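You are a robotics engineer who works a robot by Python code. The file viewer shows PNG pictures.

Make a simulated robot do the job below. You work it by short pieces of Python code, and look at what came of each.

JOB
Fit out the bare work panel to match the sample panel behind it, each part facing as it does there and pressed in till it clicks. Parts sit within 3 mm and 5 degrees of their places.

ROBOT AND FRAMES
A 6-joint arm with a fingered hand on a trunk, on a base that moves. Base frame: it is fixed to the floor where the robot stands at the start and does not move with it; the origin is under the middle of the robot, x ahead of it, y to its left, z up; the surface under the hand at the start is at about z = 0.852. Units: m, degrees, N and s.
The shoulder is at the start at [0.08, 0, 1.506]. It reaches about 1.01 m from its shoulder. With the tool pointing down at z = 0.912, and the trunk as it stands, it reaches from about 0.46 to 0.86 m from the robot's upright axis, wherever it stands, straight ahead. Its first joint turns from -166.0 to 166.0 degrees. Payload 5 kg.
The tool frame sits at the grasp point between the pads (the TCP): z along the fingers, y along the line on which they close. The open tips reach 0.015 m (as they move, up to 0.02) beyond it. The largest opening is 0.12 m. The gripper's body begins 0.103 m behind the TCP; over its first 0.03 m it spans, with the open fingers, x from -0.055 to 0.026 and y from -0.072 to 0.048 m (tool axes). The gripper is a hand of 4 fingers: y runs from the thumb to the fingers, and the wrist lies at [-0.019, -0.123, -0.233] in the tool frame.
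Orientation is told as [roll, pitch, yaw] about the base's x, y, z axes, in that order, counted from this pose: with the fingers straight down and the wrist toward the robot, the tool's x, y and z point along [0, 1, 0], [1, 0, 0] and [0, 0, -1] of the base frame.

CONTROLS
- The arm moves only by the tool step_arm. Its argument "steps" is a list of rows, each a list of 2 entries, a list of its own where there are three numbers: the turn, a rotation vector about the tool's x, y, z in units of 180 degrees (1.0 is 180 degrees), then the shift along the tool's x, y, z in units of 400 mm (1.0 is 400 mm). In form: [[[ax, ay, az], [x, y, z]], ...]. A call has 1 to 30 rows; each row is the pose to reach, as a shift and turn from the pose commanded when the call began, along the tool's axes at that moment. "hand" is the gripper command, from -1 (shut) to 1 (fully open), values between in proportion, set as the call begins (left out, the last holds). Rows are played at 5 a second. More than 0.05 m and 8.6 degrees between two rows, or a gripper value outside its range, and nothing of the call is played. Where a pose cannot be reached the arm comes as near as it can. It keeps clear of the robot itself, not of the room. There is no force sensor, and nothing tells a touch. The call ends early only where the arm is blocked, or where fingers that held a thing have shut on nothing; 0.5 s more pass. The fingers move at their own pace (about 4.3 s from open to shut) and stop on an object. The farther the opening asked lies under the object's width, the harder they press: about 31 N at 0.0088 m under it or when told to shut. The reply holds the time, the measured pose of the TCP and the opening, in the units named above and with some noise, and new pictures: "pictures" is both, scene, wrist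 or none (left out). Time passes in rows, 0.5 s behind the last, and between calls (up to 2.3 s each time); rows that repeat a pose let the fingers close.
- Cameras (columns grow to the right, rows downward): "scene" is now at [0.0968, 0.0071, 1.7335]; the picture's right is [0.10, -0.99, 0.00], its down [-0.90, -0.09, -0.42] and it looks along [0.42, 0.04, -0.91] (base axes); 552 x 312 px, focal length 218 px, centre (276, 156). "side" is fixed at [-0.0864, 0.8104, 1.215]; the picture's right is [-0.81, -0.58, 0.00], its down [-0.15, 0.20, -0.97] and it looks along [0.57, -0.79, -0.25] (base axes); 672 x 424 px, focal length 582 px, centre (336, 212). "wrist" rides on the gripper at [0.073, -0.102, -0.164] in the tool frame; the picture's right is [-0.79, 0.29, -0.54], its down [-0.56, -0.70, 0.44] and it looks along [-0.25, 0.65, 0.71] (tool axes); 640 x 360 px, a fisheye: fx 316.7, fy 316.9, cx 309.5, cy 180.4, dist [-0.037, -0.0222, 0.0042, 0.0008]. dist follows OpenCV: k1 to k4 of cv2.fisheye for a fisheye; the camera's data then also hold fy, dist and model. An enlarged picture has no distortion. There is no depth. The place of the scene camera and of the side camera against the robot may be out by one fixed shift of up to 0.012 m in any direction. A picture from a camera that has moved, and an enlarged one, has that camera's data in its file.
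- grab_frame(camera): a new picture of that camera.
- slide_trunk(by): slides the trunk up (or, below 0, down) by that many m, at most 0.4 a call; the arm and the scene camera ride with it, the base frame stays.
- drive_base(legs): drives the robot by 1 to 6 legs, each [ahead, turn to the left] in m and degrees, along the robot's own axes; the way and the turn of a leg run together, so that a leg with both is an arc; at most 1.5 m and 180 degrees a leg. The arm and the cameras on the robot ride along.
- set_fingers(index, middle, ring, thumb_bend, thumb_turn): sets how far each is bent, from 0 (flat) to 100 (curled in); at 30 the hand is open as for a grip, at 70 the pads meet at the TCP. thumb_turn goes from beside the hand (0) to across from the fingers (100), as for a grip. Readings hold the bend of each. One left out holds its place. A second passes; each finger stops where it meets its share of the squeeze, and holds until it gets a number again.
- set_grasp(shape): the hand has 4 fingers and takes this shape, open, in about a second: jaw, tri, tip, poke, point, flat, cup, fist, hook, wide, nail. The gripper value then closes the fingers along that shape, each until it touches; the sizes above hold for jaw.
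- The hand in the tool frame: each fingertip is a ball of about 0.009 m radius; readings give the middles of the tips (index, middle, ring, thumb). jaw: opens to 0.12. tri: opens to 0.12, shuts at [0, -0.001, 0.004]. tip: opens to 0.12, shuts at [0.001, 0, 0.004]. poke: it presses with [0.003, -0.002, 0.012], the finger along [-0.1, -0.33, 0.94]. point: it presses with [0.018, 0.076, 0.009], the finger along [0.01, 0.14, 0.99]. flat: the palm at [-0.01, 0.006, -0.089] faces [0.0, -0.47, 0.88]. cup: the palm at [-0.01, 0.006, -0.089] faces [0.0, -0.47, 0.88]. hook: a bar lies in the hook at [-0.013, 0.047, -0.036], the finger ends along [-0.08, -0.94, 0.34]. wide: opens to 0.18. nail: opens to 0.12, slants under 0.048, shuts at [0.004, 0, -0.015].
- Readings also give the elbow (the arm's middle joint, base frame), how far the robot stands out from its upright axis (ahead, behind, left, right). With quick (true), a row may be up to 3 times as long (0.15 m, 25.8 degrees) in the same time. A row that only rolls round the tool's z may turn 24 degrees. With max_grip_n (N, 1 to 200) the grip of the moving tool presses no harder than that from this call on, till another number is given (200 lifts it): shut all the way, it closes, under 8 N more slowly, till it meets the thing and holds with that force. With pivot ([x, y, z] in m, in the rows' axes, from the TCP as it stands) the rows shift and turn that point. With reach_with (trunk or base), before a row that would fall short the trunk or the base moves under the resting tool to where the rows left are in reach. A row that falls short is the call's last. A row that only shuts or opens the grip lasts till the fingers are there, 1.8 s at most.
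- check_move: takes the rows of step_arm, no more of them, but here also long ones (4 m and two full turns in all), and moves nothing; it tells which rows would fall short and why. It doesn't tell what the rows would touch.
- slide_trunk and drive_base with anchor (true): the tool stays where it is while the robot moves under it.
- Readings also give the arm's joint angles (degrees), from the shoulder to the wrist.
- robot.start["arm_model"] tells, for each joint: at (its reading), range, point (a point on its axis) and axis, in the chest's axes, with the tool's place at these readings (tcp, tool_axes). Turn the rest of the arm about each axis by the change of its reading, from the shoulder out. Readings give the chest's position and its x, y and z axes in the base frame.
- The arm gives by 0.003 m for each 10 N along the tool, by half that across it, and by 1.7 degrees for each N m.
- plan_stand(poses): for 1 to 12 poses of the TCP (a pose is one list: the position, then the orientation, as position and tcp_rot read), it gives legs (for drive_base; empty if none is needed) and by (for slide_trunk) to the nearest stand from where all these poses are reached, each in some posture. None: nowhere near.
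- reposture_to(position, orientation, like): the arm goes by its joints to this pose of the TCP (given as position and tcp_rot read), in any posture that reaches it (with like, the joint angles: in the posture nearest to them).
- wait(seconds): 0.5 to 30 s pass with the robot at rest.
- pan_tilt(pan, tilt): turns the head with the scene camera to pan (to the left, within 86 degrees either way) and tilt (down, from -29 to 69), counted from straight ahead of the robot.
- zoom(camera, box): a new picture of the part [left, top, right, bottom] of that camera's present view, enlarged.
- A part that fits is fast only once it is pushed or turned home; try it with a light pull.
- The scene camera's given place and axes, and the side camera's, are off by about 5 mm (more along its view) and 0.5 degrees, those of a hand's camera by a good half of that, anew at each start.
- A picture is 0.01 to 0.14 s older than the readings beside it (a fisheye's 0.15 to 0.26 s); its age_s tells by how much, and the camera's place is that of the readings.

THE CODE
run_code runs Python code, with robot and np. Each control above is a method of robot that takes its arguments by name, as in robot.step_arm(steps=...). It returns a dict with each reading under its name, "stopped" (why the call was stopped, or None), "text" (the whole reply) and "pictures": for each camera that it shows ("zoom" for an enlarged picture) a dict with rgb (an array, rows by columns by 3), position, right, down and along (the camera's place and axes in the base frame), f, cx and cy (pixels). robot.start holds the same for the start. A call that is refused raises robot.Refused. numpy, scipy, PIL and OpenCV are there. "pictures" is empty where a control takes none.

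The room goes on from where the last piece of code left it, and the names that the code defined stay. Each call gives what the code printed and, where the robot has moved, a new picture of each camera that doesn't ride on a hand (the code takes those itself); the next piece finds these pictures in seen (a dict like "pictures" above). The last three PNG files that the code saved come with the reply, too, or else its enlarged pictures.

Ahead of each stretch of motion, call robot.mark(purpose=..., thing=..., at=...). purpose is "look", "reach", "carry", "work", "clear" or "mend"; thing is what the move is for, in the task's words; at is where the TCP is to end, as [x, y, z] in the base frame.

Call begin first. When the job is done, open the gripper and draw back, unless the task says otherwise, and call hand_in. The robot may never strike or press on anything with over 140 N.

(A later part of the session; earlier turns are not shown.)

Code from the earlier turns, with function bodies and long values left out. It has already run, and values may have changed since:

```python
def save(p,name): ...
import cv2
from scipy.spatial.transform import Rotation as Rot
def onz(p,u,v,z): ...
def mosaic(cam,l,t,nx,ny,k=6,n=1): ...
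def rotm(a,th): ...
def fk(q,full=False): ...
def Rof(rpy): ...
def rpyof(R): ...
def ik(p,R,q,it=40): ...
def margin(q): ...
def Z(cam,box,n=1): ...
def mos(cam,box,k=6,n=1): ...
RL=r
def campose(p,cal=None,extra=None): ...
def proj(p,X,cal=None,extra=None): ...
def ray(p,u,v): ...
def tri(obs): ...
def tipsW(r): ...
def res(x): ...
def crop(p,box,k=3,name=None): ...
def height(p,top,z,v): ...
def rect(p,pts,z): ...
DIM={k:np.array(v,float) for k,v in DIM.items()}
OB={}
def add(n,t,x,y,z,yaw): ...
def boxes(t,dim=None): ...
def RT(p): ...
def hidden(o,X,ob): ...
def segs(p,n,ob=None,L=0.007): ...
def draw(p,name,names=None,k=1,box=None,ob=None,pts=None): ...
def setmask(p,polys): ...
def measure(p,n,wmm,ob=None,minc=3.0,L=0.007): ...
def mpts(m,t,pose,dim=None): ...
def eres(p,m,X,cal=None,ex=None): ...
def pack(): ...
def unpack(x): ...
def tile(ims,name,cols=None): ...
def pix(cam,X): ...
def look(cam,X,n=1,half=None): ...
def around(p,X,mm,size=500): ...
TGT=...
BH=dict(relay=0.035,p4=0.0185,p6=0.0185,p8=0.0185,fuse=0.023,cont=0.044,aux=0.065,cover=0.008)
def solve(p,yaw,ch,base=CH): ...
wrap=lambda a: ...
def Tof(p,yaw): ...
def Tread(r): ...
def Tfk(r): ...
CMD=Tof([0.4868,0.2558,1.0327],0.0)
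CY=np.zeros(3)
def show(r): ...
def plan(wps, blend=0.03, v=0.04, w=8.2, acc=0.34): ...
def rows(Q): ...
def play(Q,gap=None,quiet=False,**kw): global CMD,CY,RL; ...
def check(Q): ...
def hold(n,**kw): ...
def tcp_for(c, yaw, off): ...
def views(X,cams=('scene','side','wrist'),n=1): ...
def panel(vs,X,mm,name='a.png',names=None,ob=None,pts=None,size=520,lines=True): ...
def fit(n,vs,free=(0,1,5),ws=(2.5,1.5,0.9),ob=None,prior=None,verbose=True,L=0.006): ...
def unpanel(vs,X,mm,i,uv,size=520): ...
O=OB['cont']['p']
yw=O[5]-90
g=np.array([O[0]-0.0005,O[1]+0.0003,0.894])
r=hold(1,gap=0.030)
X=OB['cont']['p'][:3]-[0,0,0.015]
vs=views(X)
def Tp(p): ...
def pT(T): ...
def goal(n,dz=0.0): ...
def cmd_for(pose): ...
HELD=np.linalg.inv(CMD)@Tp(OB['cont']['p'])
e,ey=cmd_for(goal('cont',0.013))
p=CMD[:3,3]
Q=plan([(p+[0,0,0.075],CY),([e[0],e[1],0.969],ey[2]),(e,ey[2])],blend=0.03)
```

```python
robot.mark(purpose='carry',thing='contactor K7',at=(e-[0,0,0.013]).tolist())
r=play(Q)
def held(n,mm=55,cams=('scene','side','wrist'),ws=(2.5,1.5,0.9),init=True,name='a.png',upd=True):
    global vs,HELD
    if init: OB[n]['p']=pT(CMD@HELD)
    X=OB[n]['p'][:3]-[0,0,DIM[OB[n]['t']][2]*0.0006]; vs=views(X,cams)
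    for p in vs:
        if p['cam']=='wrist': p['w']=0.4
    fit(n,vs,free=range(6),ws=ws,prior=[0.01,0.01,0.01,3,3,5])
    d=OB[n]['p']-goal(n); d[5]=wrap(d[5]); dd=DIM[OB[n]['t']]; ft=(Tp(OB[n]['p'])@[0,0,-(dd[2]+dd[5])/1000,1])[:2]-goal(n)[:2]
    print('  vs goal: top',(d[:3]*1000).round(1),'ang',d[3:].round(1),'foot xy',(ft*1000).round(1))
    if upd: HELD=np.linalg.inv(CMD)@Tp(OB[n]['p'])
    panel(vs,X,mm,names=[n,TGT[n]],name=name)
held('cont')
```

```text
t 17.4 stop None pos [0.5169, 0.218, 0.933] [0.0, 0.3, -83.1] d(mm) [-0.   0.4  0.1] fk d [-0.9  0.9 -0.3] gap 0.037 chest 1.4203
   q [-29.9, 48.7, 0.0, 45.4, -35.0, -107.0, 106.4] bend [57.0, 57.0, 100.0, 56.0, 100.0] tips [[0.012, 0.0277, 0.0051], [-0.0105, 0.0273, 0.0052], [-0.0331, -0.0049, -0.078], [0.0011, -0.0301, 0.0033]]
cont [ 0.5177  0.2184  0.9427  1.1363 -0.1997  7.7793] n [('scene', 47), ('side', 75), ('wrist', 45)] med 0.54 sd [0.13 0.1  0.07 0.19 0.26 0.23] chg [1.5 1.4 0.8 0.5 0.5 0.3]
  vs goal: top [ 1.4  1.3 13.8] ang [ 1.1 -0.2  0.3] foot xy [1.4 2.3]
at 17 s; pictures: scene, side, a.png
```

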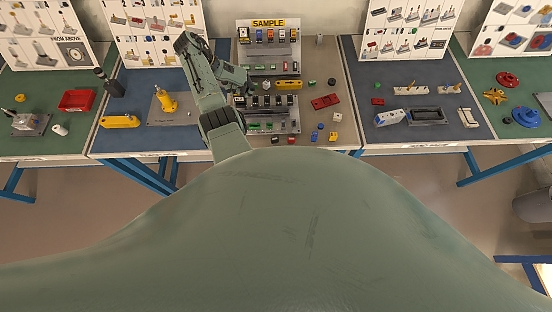

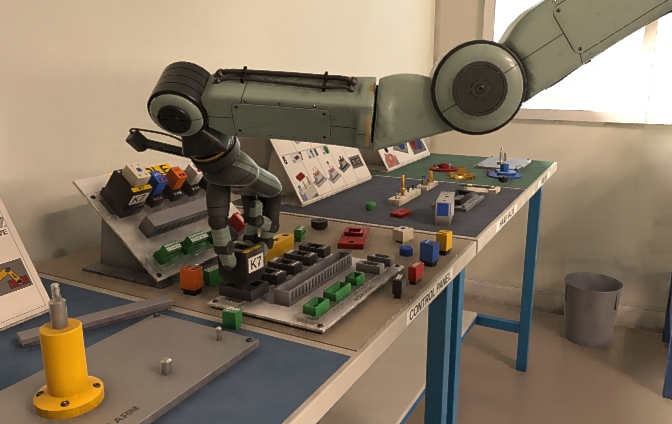

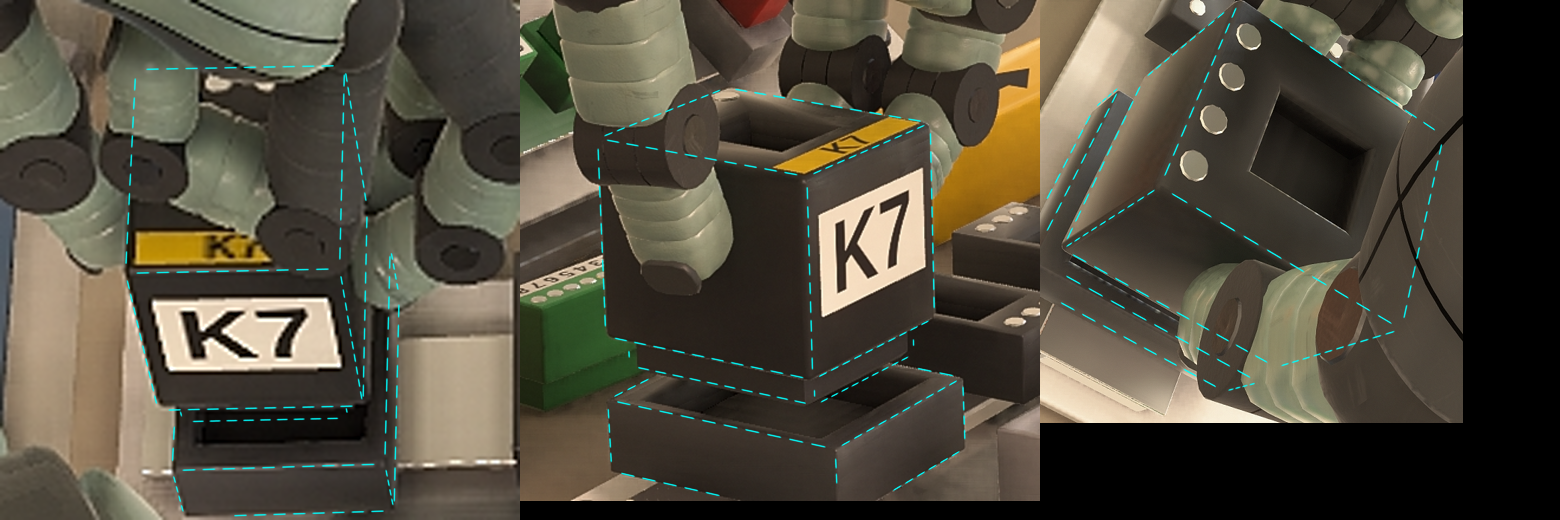

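```python
def insert_rows(n,dzs):
    return [np.r_[cmd_for(goal(n,dz/1000))] for dz in dzs]
r=play(insert_rows('cont',[11.5,9.5,7,4,1.5,-1]))
held('cont',upd=False)
```

```text
t 18.9 stop None pos [0.5151, 0.2155, 0.9196] [-0.1, -0.9, -83.2] d(mm) [-0.4 -0.6  1.5] fk d [-0.   1.1  1.5] gap 0.0369 chest 1.4198
   q [-30.2, 49.2, 0.0, 41.8, -35.6, -105.0, 108.2] bend [58.0, 57.0, 100.0, 56.0, 100.0] tips [[0.011, 0.0276, 0.0048], [-0.0105, 0.0273, 0.0052], [-0.0331, -0.0049, -0.078], [-0.0006, -0.03, 0.0029]]
cont [0.5163 0.2175 0.9289 0.2429 0.9971 8.2109] n [('scene', 39), ('side', 59), ('wrist', 41)] med 0.52 sd [0.12 0.14 0.12 0.26 0.21 0.24] chg [0.  0.4 1.  0.2 1.  0.7]
  vs goal: top [0.  0.4 0. ] ang [0.2 1.  0.7] foot xy [-0.9  0.4]
at 19 s; pictures: scene, side, a.png
```

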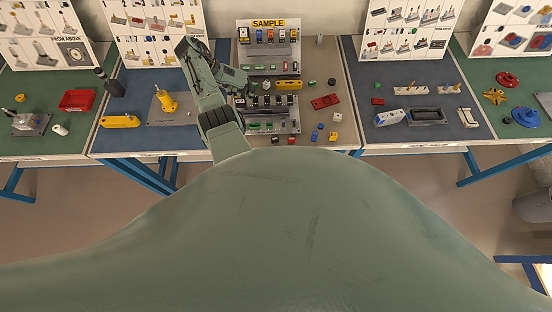

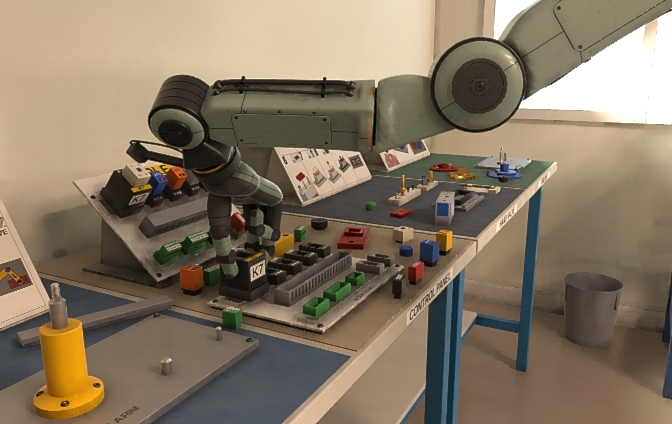

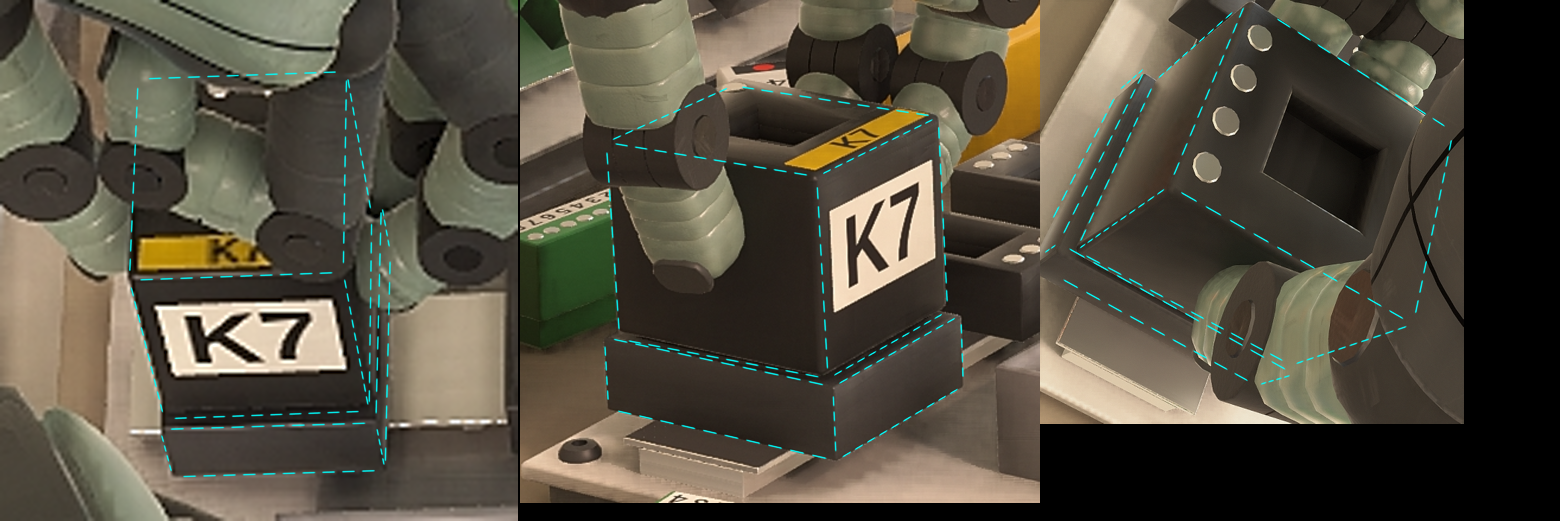

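```python
pre=vs
robot.mark(purpose='work',thing='contactor K7',at=(CMD[:3,3]).tolist())
r=play(insert_rows('cont',[-4,-7,-9]))
held('cont',init=False,upd=False,ws=(1.5,0.9))
X=OB['cs']['p'][:3]; panel([pre[1],vs[1]],X,42,name='b.png',lines=False,size=700);
```

```text
t 19.8 stop None pos [0.5173, 0.2157, 0.9185] [0.1, -0.6, -83.3] d(mm) [ 1.8 -0.4  8.4] fk d [-0.3  0.1  9.8] gap 0.037 chest 1.4213
   q [-30.1, 49.5, 0.0, 40.9, -35.4, -104.3, 108.7] bend [58.0, 58.0, 100.0, 56.0, 100.0] tips [[0.011, 0.027, 0.0048], [-0.0105, 0.0273, 0.0052], [-0.0331, -0.0049, -0.078], [-0.0006, -0.03, 0.0029]]
cont [0.5163 0.2175 0.9292 0.4289 0.931  8.0232] n [('scene', 46), ('side', 57), ('wrist', 20)] med 0.49 sd [0.09 0.11 0.09 0.2  0.17 0.21] chg [-0.  -0.   0.3  0.2 -0.1 -0.2]
  vs goal: top [0.  0.3 0.4] ang [0.4 0.9 0.5] foot xy [-0.9  0.6]
at 20 s; pictures: scene, side, a.png, b.png
```

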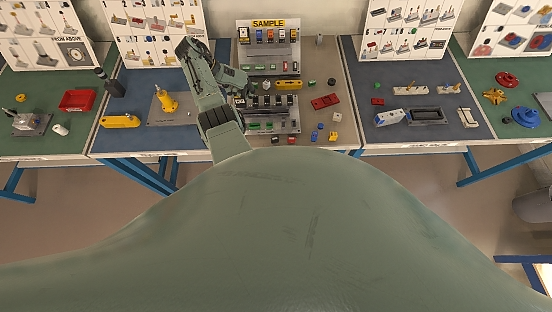

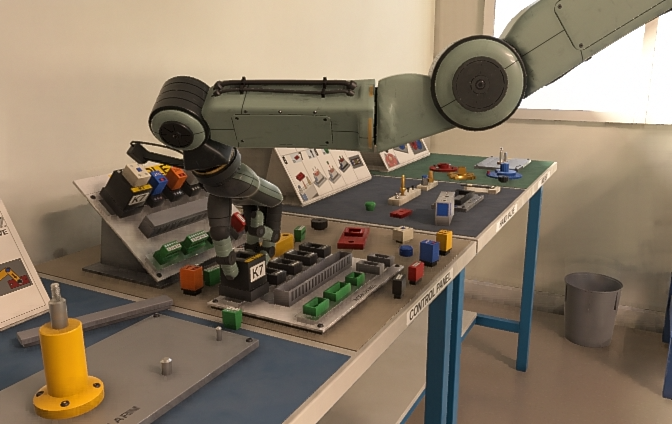

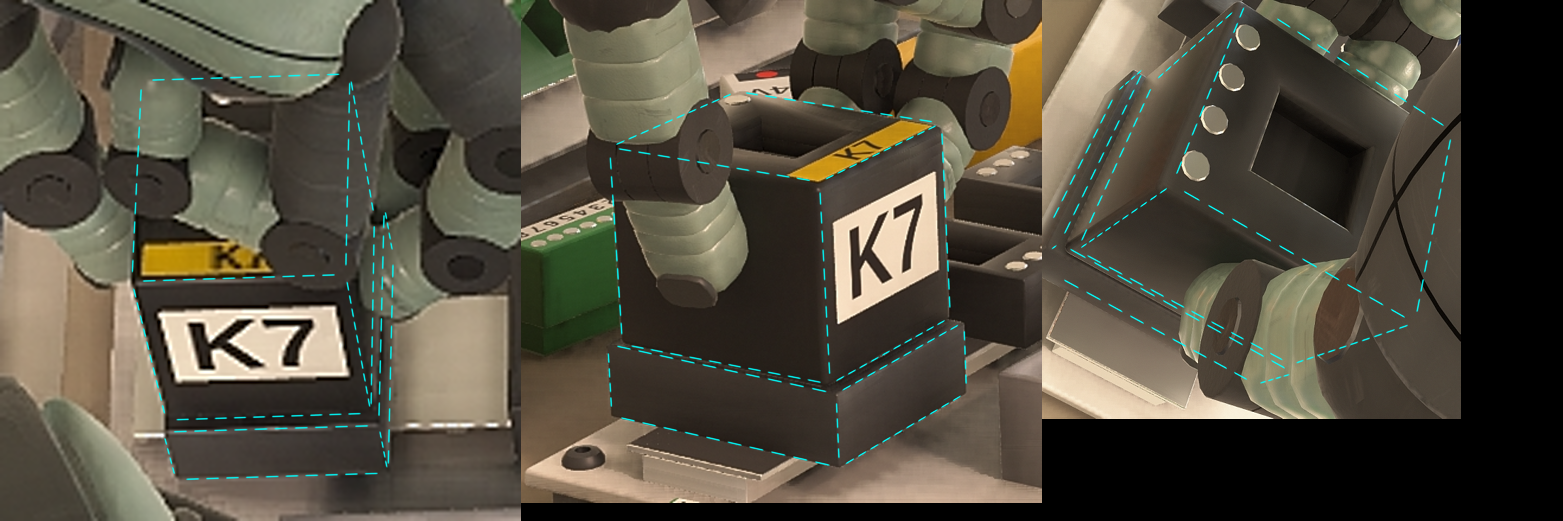

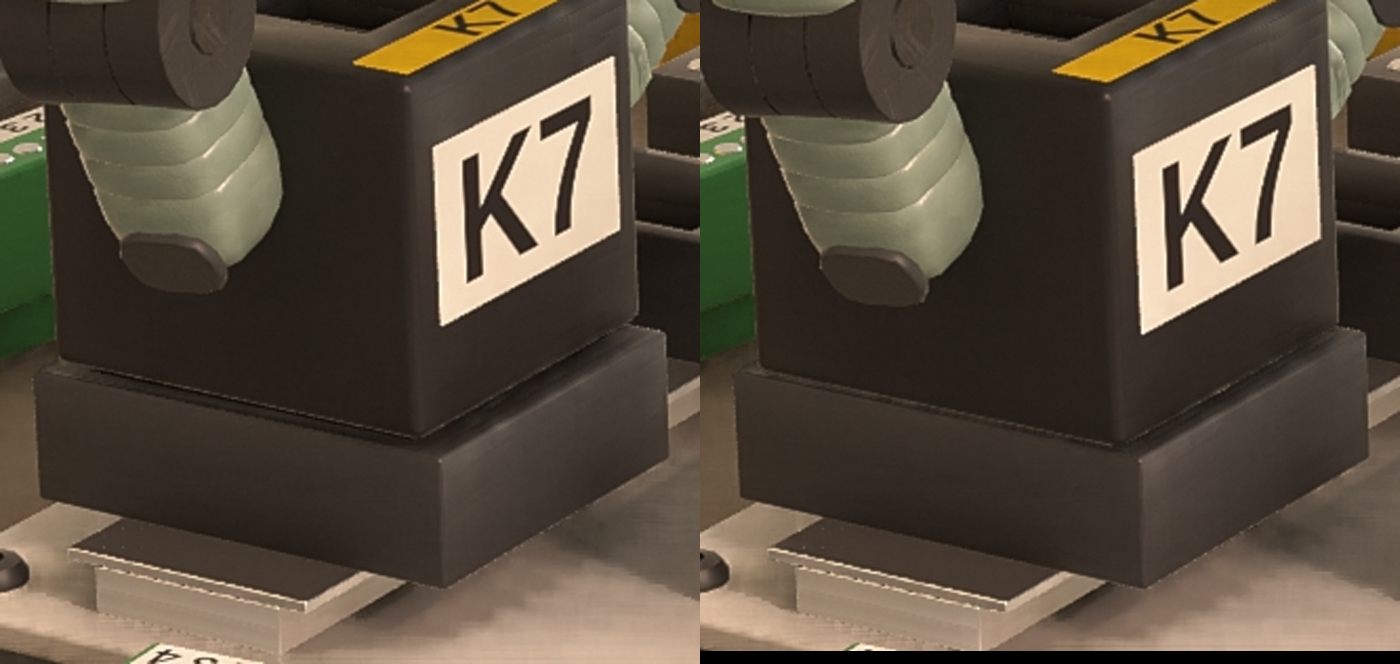

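```python
pressed=vs
r=play(insert_rows('cont',[-4,1.2]))
X=OB['cont']['p'][:3]-[0,0,0.026]; vs=views(X)
def track(pa,pb,X,mm=8):
    # shift (mm, right/down) of the patch at X from pa to pb
    ims=[]
    for p,m in ((pa,mm),(pb,mm+5)):
        c=proj(p,X); ppm=p['f']/((np.array(X)-campose(p)[1])@campose(p)[0][:,2])/1000
        g_=np.arange(-m,m+0.01,0.1)*ppm; mx,my=np.meshgrid(c[0]-0.5+g_,c[1]-0.5+g_)
        ims.append(cv2.remap(p['rgb'].astype(np.float32),mx.astype(np.float32),my.astype(np.float32),cv2.INTER_CUBIC))
    R=cv2.matchTemplate(ims[1],ims[0],cv2.TM_CCOEFF_NORMED); j,i=np.unravel_index(R.argmax(),R.shape)
    return round((i-50)*0.1,1),round((j-50)*0.1,1),round(float(R.max()),2)
XL=(Tp(OB['cont']['p'])@[-0.027,0,-0.017,1])[:3]
print(track(pre[1],pressed[1],XL),track(pressed[1],vs[1],XL),track(pre[0],pressed[0],XL),track(pressed[0],vs[0],XL))
X=OB['cs']['p'][:3]; panel([pressed[1],vs[1]],X,42,name='b.png',lines=False,size=700);
```

```text
t 20.4 stop None pos [0.5156, 0.2159, 0.9199] [-0.2, -1.0, -83.3] d(mm) [ 0.1 -0.2 -0.4] fk d [-0.4  1.3 -0.2] gap 0.0365 chest 1.42
   q [-30.3, 49.3, 0.0, 41.7, -35.7, -105.1, 108.3] bend [58.0, 57.0, 100.0, 56.0, 100.0] tips [[0.0108, 0.0275, 0.0048], [-0.0105, 0.0273, 0.0052], [-0.0331, -0.0049, -0.078], [-0.0006, -0.03, 0.0029]]
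(np.float64(0.1), np.float64(0.9), 0.99) (np.float64(0.0), np.float64(0.0), 1.0) (np.float64(0.0), np.float64(0.8), 0.98) (np.float64(0.0), np.float64(-0.1), 0.98)
at 20 s; pictures: scene, side, b.png
```

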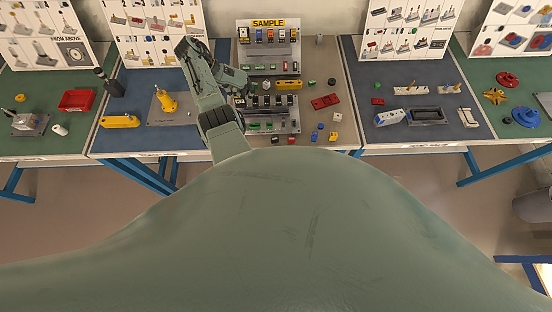

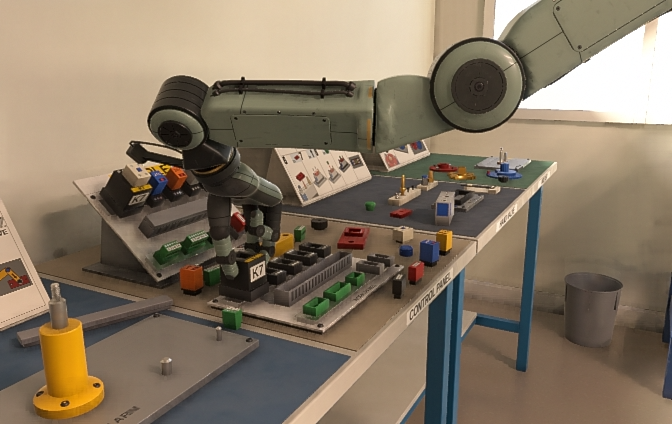

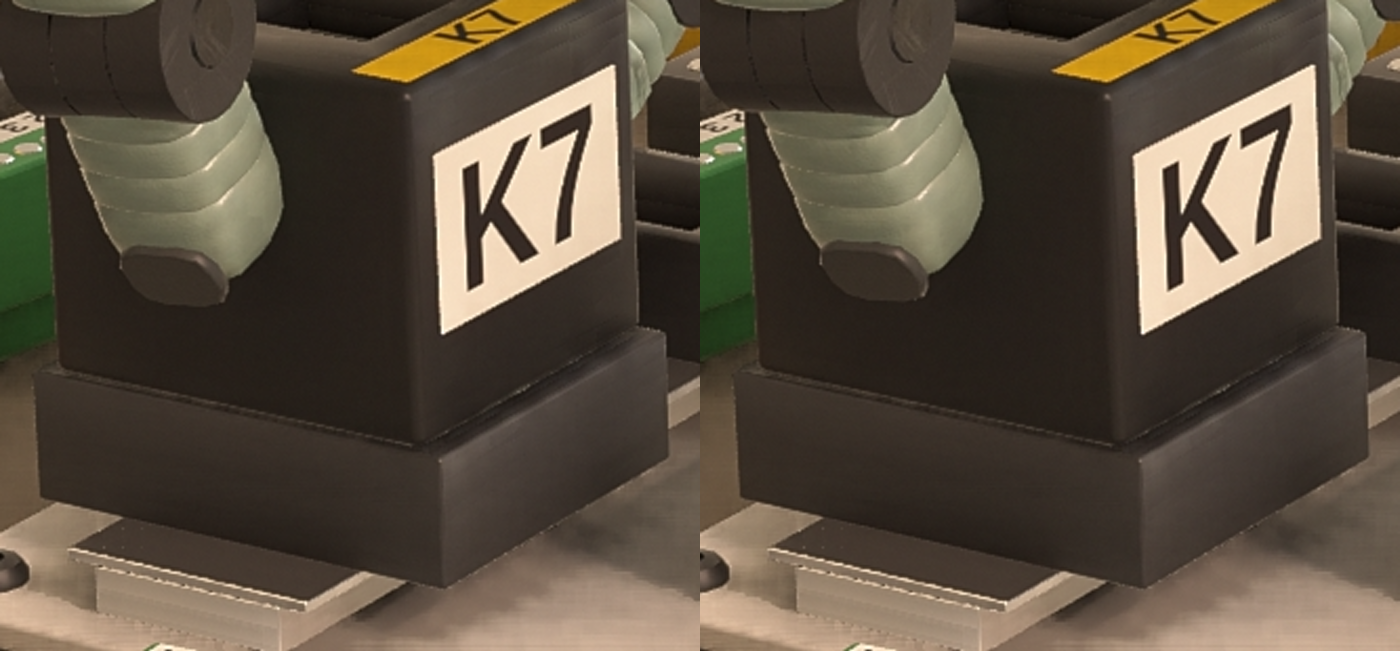

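```python
r=play(insert_rows('cont',[3.2]))
X=OB['cont']['p'][:3]-[0,0,0.026]; vs=views(X)
print(track(pressed[1],vs[1],XL),track(pressed[0],vs[0],XL))
```

```text
t 20.8 stop None pos [0.5155, 0.2158, 0.92] [-0.2, -1.0, -83.2] d(mm) [-0.  -0.3 -2.3] fk d [-1.4  0.9 -3.5] gap 0.0362 chest 1.4201
   q [-30.3, 49.1, 0.0, 41.9, -35.7, -105.2, 108.2] bend [58.0, 57.0, 100.0, 56.0, 100.0] tips [[0.0118, 0.0273, 0.0049], [-0.0105, 0.0273, 0.0052], [-0.0331, -0.0049, -0.078], [-0.0006, -0.03, 0.0029]]
(np.float64(0.0), np.float64(0.0), 1.0) (np.float64(0.0), np.float64(-0.1), 0.96)
at 21 s; pictures: scene, side, 196_zoom.png, 198_zoom.png, 200_zoom.png
```

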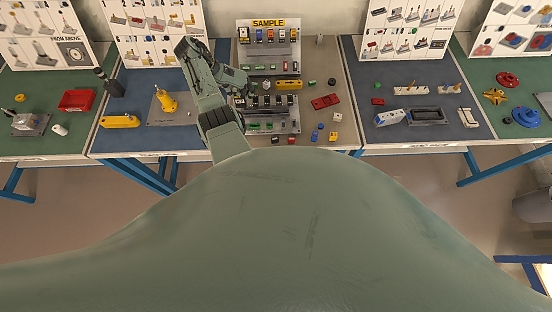

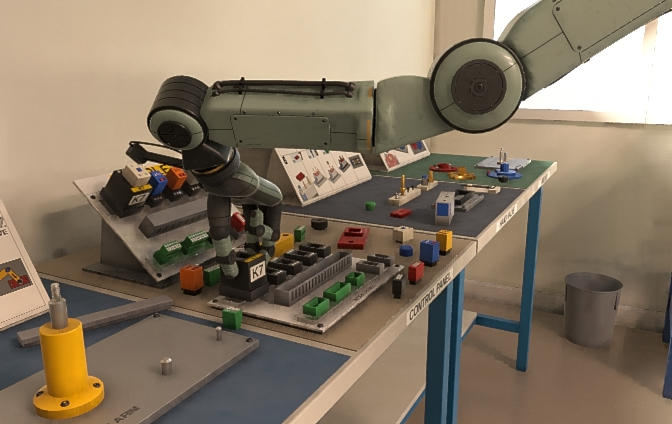

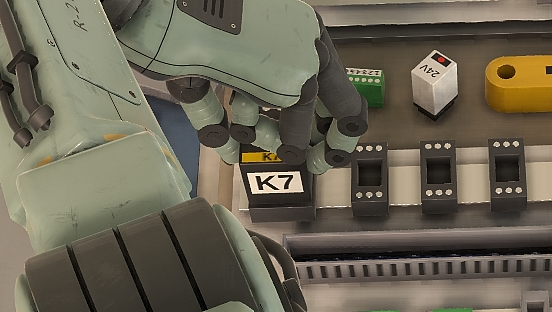

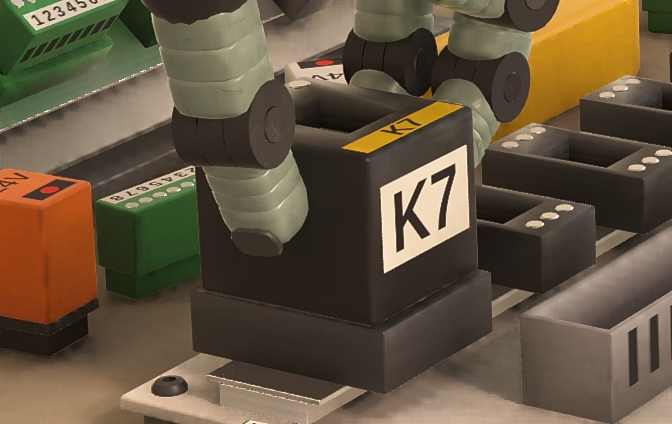

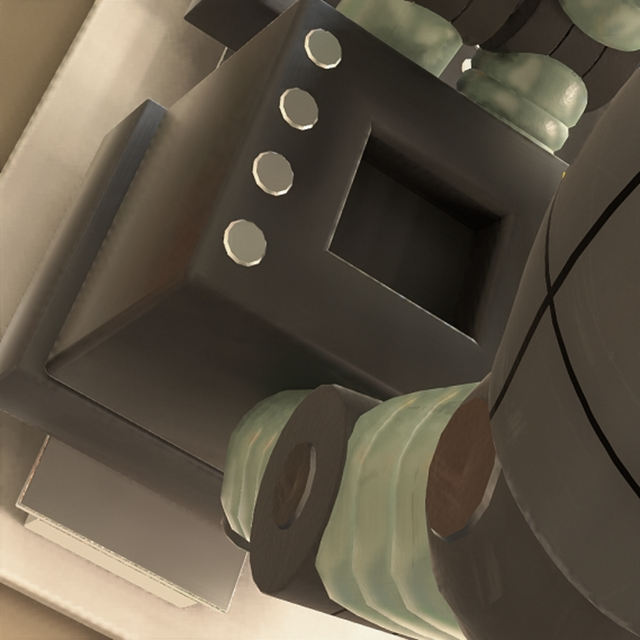

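```python
BH['cont']=0.0431; BH['aux']=0.0431+0.0215
OB['cont']['p']=goal('cont'); TGT['aux']='cs'
def release(n,gap,dz=None):
    robot.mark(purpose='clear',thing=NAME[n],at=(CMD[:3,3]+[0,0,0.04]).tolist())
    return play([np.r_[CMD[:3,3],CY]],gap=gap,quiet=True)
NAME=dict(cont='contactor K7',aux='top block of the contactor',white='white relay',blue='blue relay',orange='orange relay',yellow='yellow relay',red='red fuse',black='black fuse',p4='4-way plug',p6='6-way plug',p8='8-way plug',cover='duct cover')
def approach(n,yw,gap,zc=0.975,above=0.03,off=(0,0,0),dry=False,**kw):
    O=OB[n]['p']; g=tcp_for([O[0],O[1],O[2]+above],yw,off); p=CMD[:3,3].copy()
    wp=[([p[0],p[1],zc],[0,0,CY[2]])] if p[2]<zc-0.004 else []
    Q=plan(wp+[([g[0],g[1],max(zc-0.015,g[2]+0.015)],yw),(g,yw)],blend=0.025)
    c=check(Q)
    if dry or ('every row is in reach' not in c['text'] and not kw): return Q
    robot.mark(purpose='reach',thing=NAME[n],at=(g-[0,0,above+0.003]).tolist())
    return play(Q,gap=gap,**kw)
def see(n,mm=50,free=(0,1,5),ws=(2.5,1.5,0.9),cams=('scene','side','wrist'),name='a.png'):
    global vs
    X=OB[n]['p'][:3].copy(); vs=views(X,cams)
    for p in vs:
        if p['cam']=='wrist': p['w']=0.4
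    fit(n,vs,free=free,ws=ws,prior=[0.01,0.01,0.01,3,3,5])
    R,t=RT(OB[n]['p']); print('  tips in part frame (mm)',(((tipsW(RL)-t)@R)*1000).round(1)[[0,1,3]].tolist())
    panel(vs,X,mm,pts=[(t,0.009) for t in tipsW(RL)],names=[n],name=name)
r=release('cont',0.055); show(r)
r=approach('aux',OB['aux']['p'][5]-90,0.052)
see('aux')
```

```text
t 22.4 stop None pos [0.5154, 0.2151, 0.9236] [-0.2, -1.3, -83.3] d(mm) [-0.1 -1.   1.3] fk d [-0.5  0.2 -0. ] gap 0.0548 chest 1.4203
   q [-30.3, 49.2, 0.0, 42.1, -36.0, -105.4, 108.1] bend [52.0, 52.0, 95.0, 52.0, 100.0] tips [[0.0117, 0.0359, 0.0047], [-0.0113, 0.0374, 0.0037], [-0.0334, -0.0076, -0.0654], [0.0007, -0.0382, 0.0037]]
check: 15 rows; every row is in reach
fingertips at the last pose, as now bent (base frame): [[0.514, -0.195, 0.905], [0.511, -0.218, 0.906], [0.463, -0.232, 0.976], [0.439, -0.195, 0.906]]
t 25.9 stop None pos [0.4766, -0.2001, 0.9091] [0.2, 0.2, -9.5] d(mm) [-0.3  0.1 -0.4] fk d [ 0.3 -1.2 -0.6] gap 0.0516 chest 1.4201
   q [23.8, 18.8, 0.0, 93.8, 8.9, -76.8, -13.5] bend [52.0, 53.0, 95.0, 53.0, 100.0] tips [[0.0124, 0.0347, 0.0051], [-0.0107, 0.0352, 0.0044], [-0.0332, -0.0086, -0.0653], [-0.0004, -0.0361, 0.0037]]
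aux [ 0.4769 -0.2002  0.8795  0.      0.     80.7978] n [('scene', 37), ('side', 51), ('wrist', 35)] med 0.41 sd [0.08 0.07 0.33] chg [0.  0.  0.  0.  0.  0.3]
  tips in part frame (mm) [[12.3, -34.4, 24.5], [-10.8, -34.8, 25.1], [-0.1, 36.5, 26.1]]
at 26 s; pictures: scene, side, a.png
```

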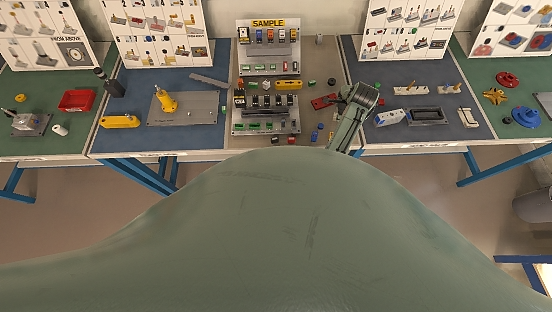

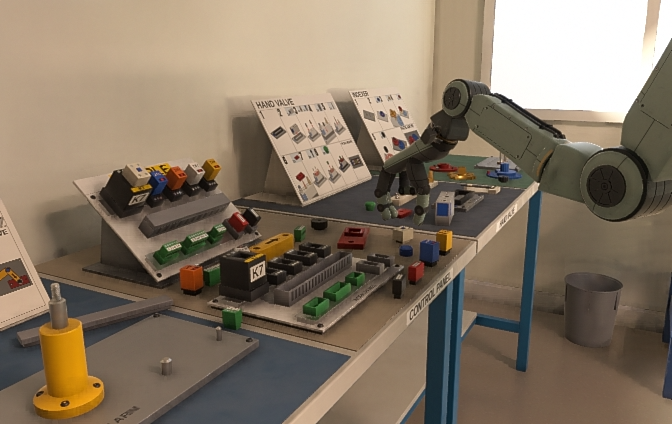

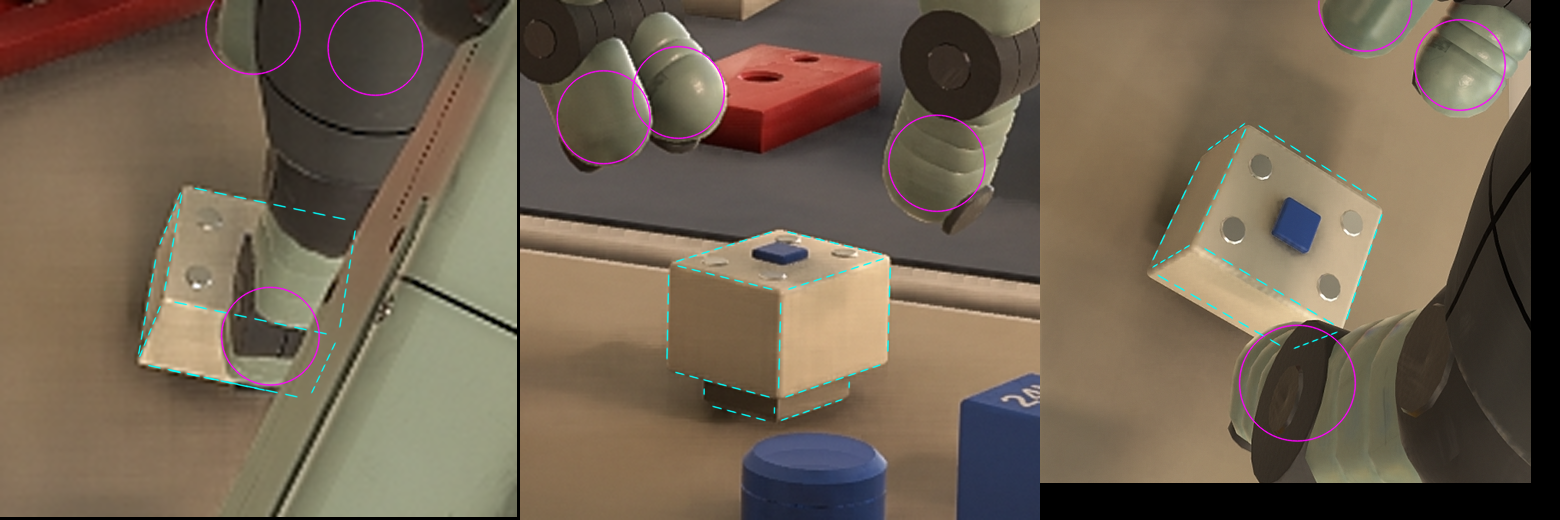

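```python
def descend(n,yw,depth,off=(0,0,0.0045),tol=0.0012):
    O=OB[n]['p'].copy(); g=tcp_for([O[0],O[1],O[2]-depth],yw,off); p=CMD[:3,3]
    robot.mark(purpose='reach',thing=NAME[n],at=g.tolist())
    play(plan([([g[0],g[1],max(p[2]-0.008,O[2]+0.021)],yw),(g,yw)],blend=0.008,v=0.022))
    see(n,ws=(1.5,0.9))
    ms=[(p,measure(p,n,0.9)) for p in vs if p['cam']=='side']
    e=np.concatenate([eres(p,m,mpts(m,OB[n]['t'],OB[n]['p'])) for p,m in ms]); tot=sum(len(segs(p,n)) for p,m in ms)
    good=(abs(e)<1.5).sum()/max(tot,1); print('  side inlier share',round(good,2))
    return np.linalg.norm(OB[n]['p'][:2]-O[:2])<tol and good>0.5
def grip(n,gap,**kw):
    global HELD
    hold(1,gap=gap,**kw); see(n,free=range(6))
    HELD=np.linalg.inv(CMD)@Tp(OB[n]['p'])
XC=OB['cont']['p'][:3]; vc=views(XC,('scene','side'),2)
DIM['hole']=np.array([26.,21,0.1]); ob=dict(OB); ob['hole']=dict(t='hole',p=goal('cont',0.0002))
panel(vc,XC,38,name='b.png',names=['cont','hole'],ob=ob,size=700)
if descend('aux',OB['aux']['p'][5]-90,0.0075,off=(0.0003,-0.0005,0.0045)): grip('aux',0.014)
```

```text
t 27.2 stop None pos [0.475, -0.1998, 0.8763] [0.1, 0.2, -9.5] d(mm) [-2.4  0.8 -0.2] fk d [-1.1 -0.2 -0.1] gap 0.0516 chest 1.4201
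   q [23.8, 17.6, 0.0, 90.0, 9.1, -71.9, -14.3] bend [52.0, 53.0, 95.0, 53.0, 100.0] tips [[0.0124, 0.0347, 0.0051], [-0.0107, 0.0352, 0.0044], [-0.0332, -0.0086, -0.0653], [-0.0004, -0.0361, 0.0037]]
aux [ 0.477  -0.1999  0.8795  0.      0.     80.5524] n [('scene', 28), ('side', 49), ('wrist', 43)] med 0.6 sd [0.1  0.09 0.37] chg [ 0.   0.3  0.   0.   0.  -0.2]
  tips in part frame (mm) [[12.2, -32.7, -8.3], [-10.9, -33.2, -7.7], [-0.5, 38.1, -6.7]]
  side inlier share 0.8
t 28.7 stop None pos [0.4749, -0.1999, 0.8758] [0.1, 0.2, -9.5] d(mm) [-2.5  0.7 -0.7] fk d [-1.  -0.3 -0.7] gap 0.0215 chest 1.4201
   q [23.8, 17.6, 0.0, 89.9, 9.1, -71.8, -14.3] bend [63.0, 63.0, 99.0, 62.0, 100.0] tips [[0.0116, 0.0197, 0.0044], [-0.0124, 0.0201, 0.0038], [-0.0329, -0.0069, -0.0717], [-0.0006, -0.0206, 0.0034]]
aux [ 0.4771 -0.2001  0.88    0.6492  0.9601 81.4709] n [('scene', 35), ('side', 47), ('wrist', 31)] med 0.48 sd [0.15 0.13 0.09 0.39 0.31 0.33] chg [ 0.1 -0.2  0.6  0.6  1.   0.9]
  tips in part frame (mm) [[11.3, -17.7, -8.3], [-12.7, -17.7, -8.2], [-0.2, 22.8, -7.8]]
at 29 s; pictures: scene, side, b.png, a.png
```

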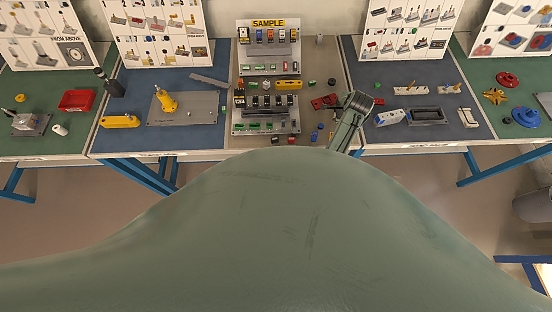

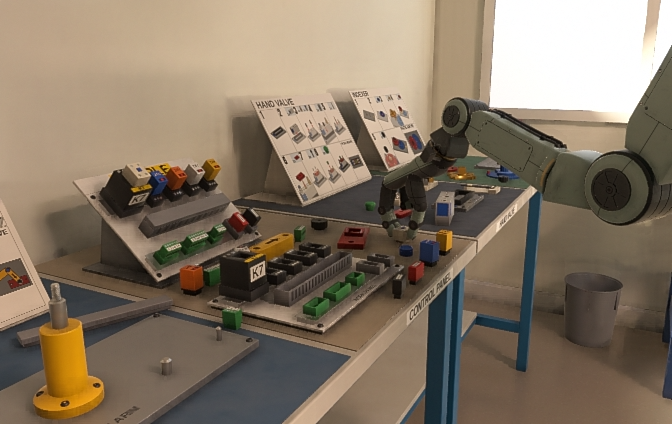

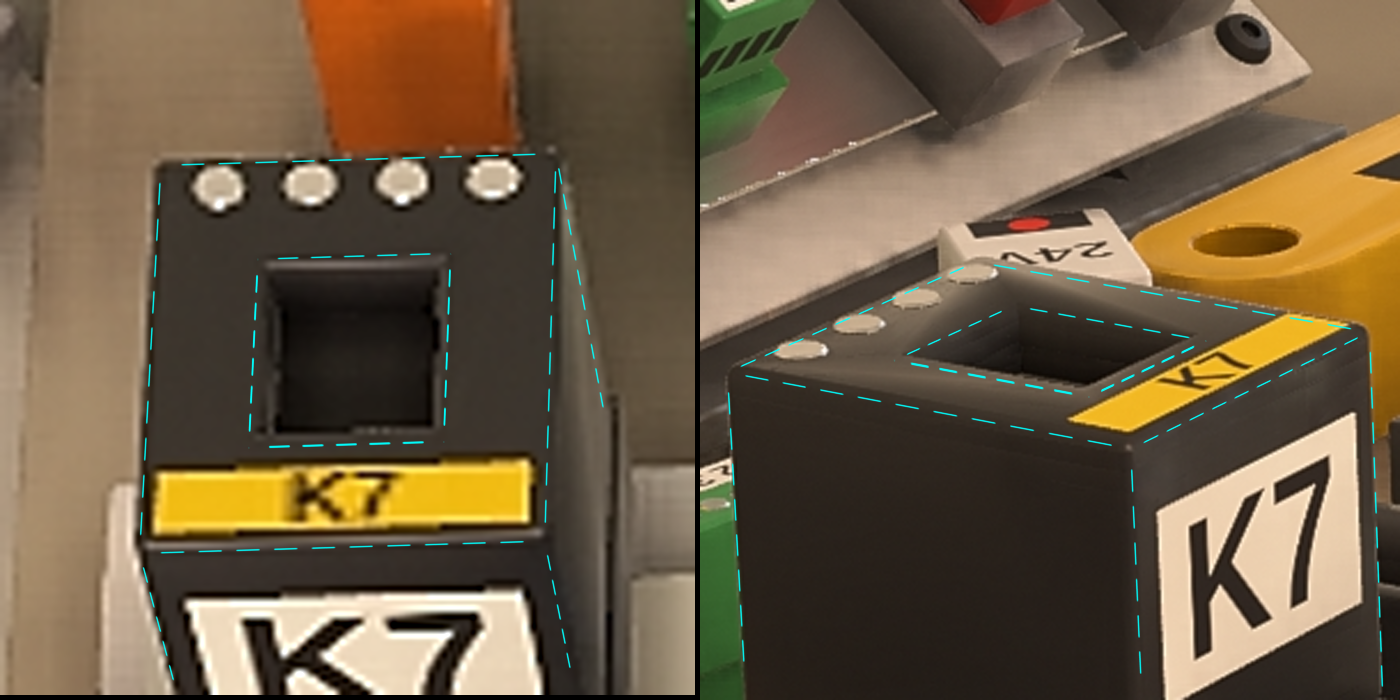

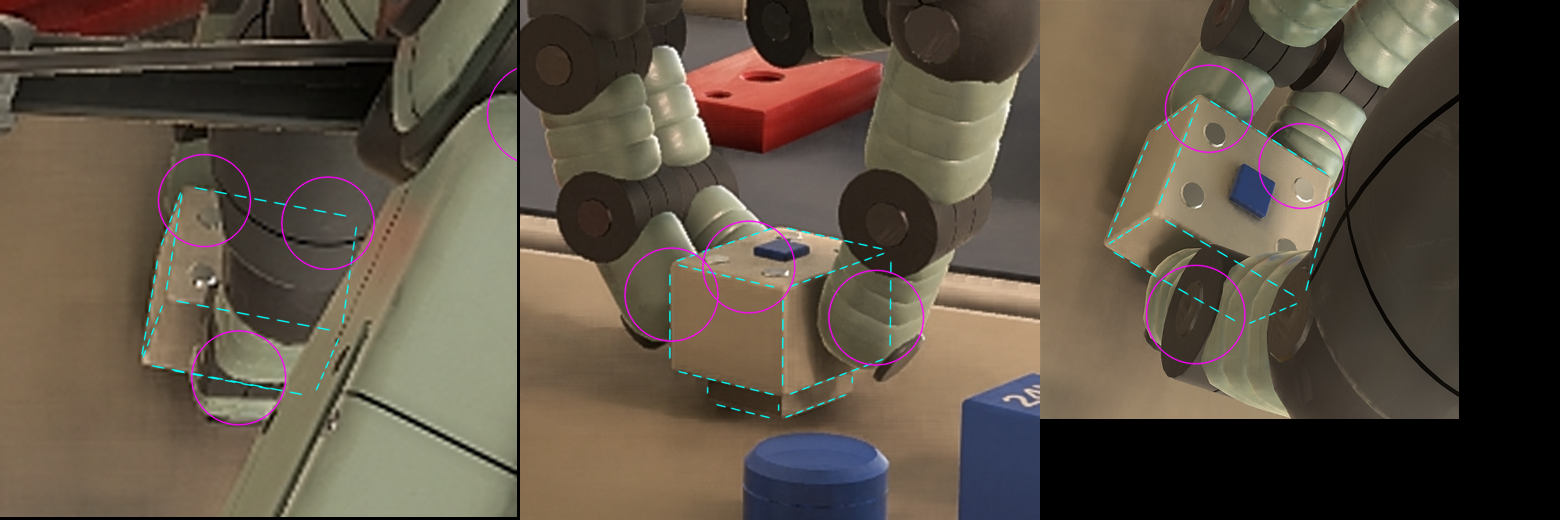

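```python
def carry(n,zc,pre=0.0125,dry=False,yawhint=None,**kw):
    e,ey=cmd_for(goal(n,pre)); p=CMD[:3,3].copy()
    Q=plan([([p[0],p[1],min(zc,p[2]+0.07)],CY),([e[0],e[1],zc],ey[2]),(e,ey[2])],blend=0.025)
    c=check(Q)
    if dry or ('every row is in reach' not in c['text'] and not kw): return None
    robot.mark(purpose='carry',thing=NAME[n],at=(e-[0,0,pre]).tolist())
    return play(Q,**kw)
if carry('aux',0.973): held('aux',mm=45)
```

```text
check: 15 rows; every row is in reach
fingertips at the last pose, as now bent (base frame): [[0.529, 0.198, 0.954], [0.506, 0.195, 0.955], [0.482, 0.22, 1.031], [0.513, 0.237, 0.956]]
t 32.2 stop None pos [0.5144, 0.2162, 0.9607] [-0.1, 0.1, -83.2] d(mm) [-1.5 -0.5  2.3] fk d [-0.1 -0.4  0.7] gap 0.0218 chest 1.4205
   q [-29.9, 48.5, 0.0, 50.1, -36.2, -110.6, 103.5] bend [63.0, 63.0, 100.0, 62.0, 100.0] tips [[0.0124, 0.0202, 0.0055], [-0.0124, 0.0201, 0.0038], [-0.0334, -0.0051, -0.0779], [-0.0006, -0.0206, 0.0034]]
aux [0.5175 0.2165 0.9628 0.5581 1.8289 7.3999] n [('scene', 34), ('side', 43), ('wrist', 36)] med 0.42 sd [0.11 0.12 0.11 0.47 0.38 0.36] chg [ 1.2 -0.6  0.8 -0.1  0.9 -0.1]
  vs goal: top [ 1.3 -0.6 13.3] ang [ 0.6  1.8 -0.1] foot xy [ 0.3 -0.5]
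at 32 s; pictures: scene, side, a.png
```

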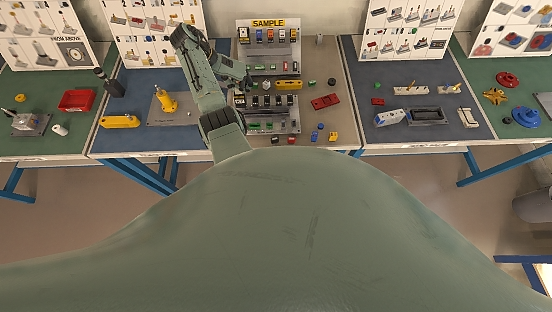

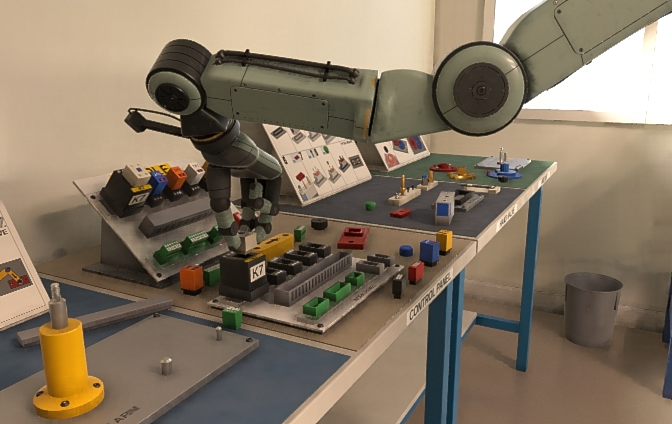

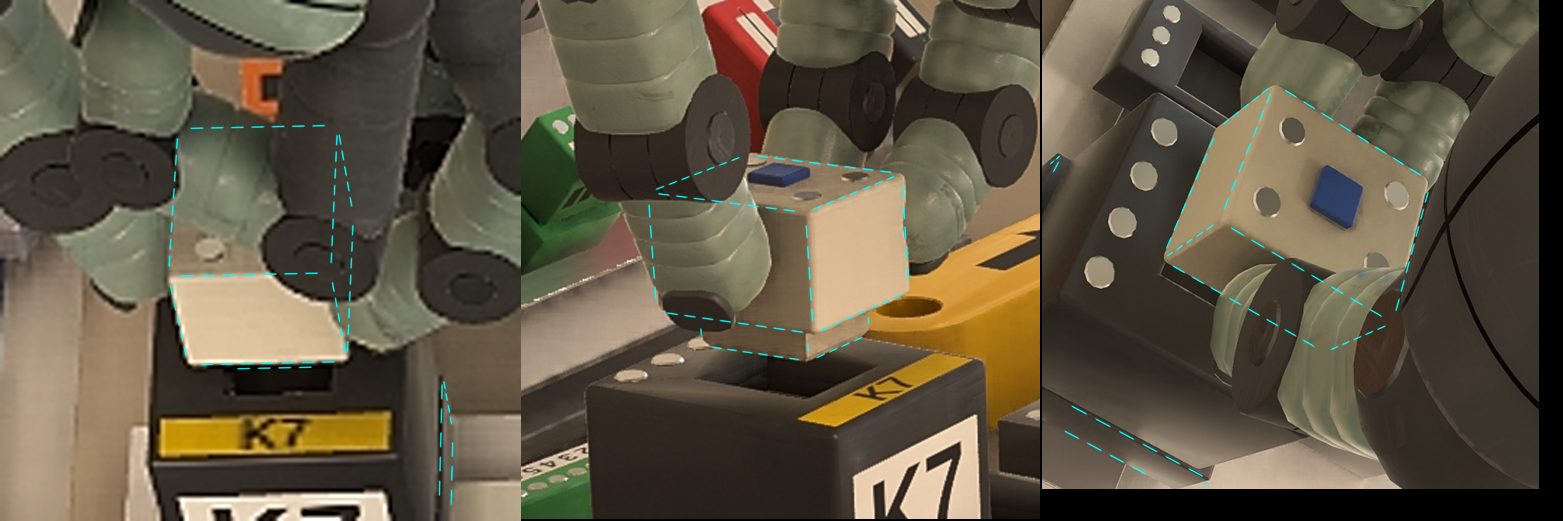

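```python
def seat(n,press=9,pull=3.3,mm=36,go=True):
    global pre,pressed,pulled
    r=play(insert_rows(n,[11,8.5,5,1.5,-1]))
    X=goal(n)[:3]-[0,0,DIM[OB[n]['t']][2]*0.0006]
    held(n,upd=False,mm=45); pre=vs
    dz=(r['position'][2]+Tfk(r)[2,3])/2-CMD[2,3]
    if dz>0.0035 or OB[n]['p'][2]-goal(n)[2]>0.0025 or max(abs(OB[n]['p'][3:5]))>3.5 or not go: print('not pressed; dz',dz); return False
    return home(n,press,pull,mm)
def home(n,press=9,pull=3.3,mm=36):
    global pressed,pulled
    X=goal(n)[:3]-[0,0,DIM[OB[n]['t']][2]*0.0006]
    robot.mark(purpose='work',thing=NAME[n],at=cmd_for(goal(n))[0].tolist())
    play(insert_rows(n,list(np.linspace(-1,-press,int(np.ceil((press-1)/3))+1)[1:]))); pressed=views(X)
    play(insert_rows(n,[-3,1.5,pull])); pulled=views(X)
    ims=panel([pre[1],pressed[1],pulled[1]],X,mm,name=None,lines=False)
    tile(ims,'b.png')
    d=DIM[OB[n]['t']]/1000
    for nm,pt in (('top front',[-d[0]/2,-d[1]/2+0.002,-0.002,1]),('top left',[-d[0]/2+0.002,d[1]/2,-0.002,1]),('top mid',[0,0,0,1])):
        XL=(Tp(goal(n))@pt)[:3]; print('  ',nm,'press',np.array(track(pre[1],pressed[1],XL,3)),'pull',np.array(track(pressed[1],pulled[1],XL,3)))
    return True
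seat('aux')
```

```text
t 33.5 stop None pos [0.5151, 0.2164, 0.9462] [1.8, -0.4, -83.0] d(mm) [ 0.3 -0.9  2.2] fk d [-0.   0.4  2.5] gap 0.0219 chest 1.4206
   q [-30.5, 47.1, 0.0, 50.3, -36.9, -108.7, 105.5] bend [63.0, 63.0, 100.0, 62.0, 100.0] tips [[0.0124, 0.0202, 0.0055], [-0.0124, 0.0201, 0.0038], [-0.0334, -0.0051, -0.0779], [-0.0006, -0.0206, 0.0034]]
aux [ 0.5173  0.2175  0.9497 -0.3127  3.4235  7.5528] n [('scene', 32), ('side', 34), ('wrist', 21)] med 0.75 sd [0.14 0.13 0.14 0.47 0.45 0.45] chg [ 1.1  0.4  1.2 -0.3  3.4  0.1]
  vs goal: top [1.1 0.4 0.2] ang [-0.3  3.4  0.1] foot xy [-0.6  0. ]
t 34.5 stop None pos [0.5145, 0.2167, 0.9463] [2.1, -0.5, -83.2] d(mm) [-0.3 -0.6 10.3] fk d [ 0.3 -1.4  9.7] gap 0.0221 chest 1.4203
   q [-30.4, 47.3, 0.0, 49.6, -36.8, -108.2, 106.0] bend [63.0, 63.0, 100.0, 62.0, 100.0] tips [[0.0124, 0.0202, 0.0055], [-0.0113, 0.0195, 0.004], [-0.0334, -0.0051, -0.0779], [-0.0006, -0.0206, 0.0034]]
t 35.3 stop None pos [0.514, 0.2183, 0.9471] [1.5, -0.5, -83.0] d(mm) [-0.8  1.  -1.2] fk d [-0.8 -1.3 -2. ] gap 0.0216 chest 1.4201
   q [-30.5, 46.9, 0.0, 50.9, -36.9, -109.1, 105.1] bend [63.0, 63.0, 100.0, 62.0, 100.0] tips [[0.011, 0.02, 0.005], [-0.01, 0.0203, 0.004], [-0.0334, -0.0051, -0.0779], [-0.0006, -0.0206, 0.0034]]
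   top front press [0.   0.   0.99] pull [0.   0.1  0.99]
   top left press [0. 0. 1.] pull [0. 0. 1.]
   top mid press [0. 0. 1.] pull [0. 0. 1.]
at 35 s; pictures: scene, side, a.png, b.png
```

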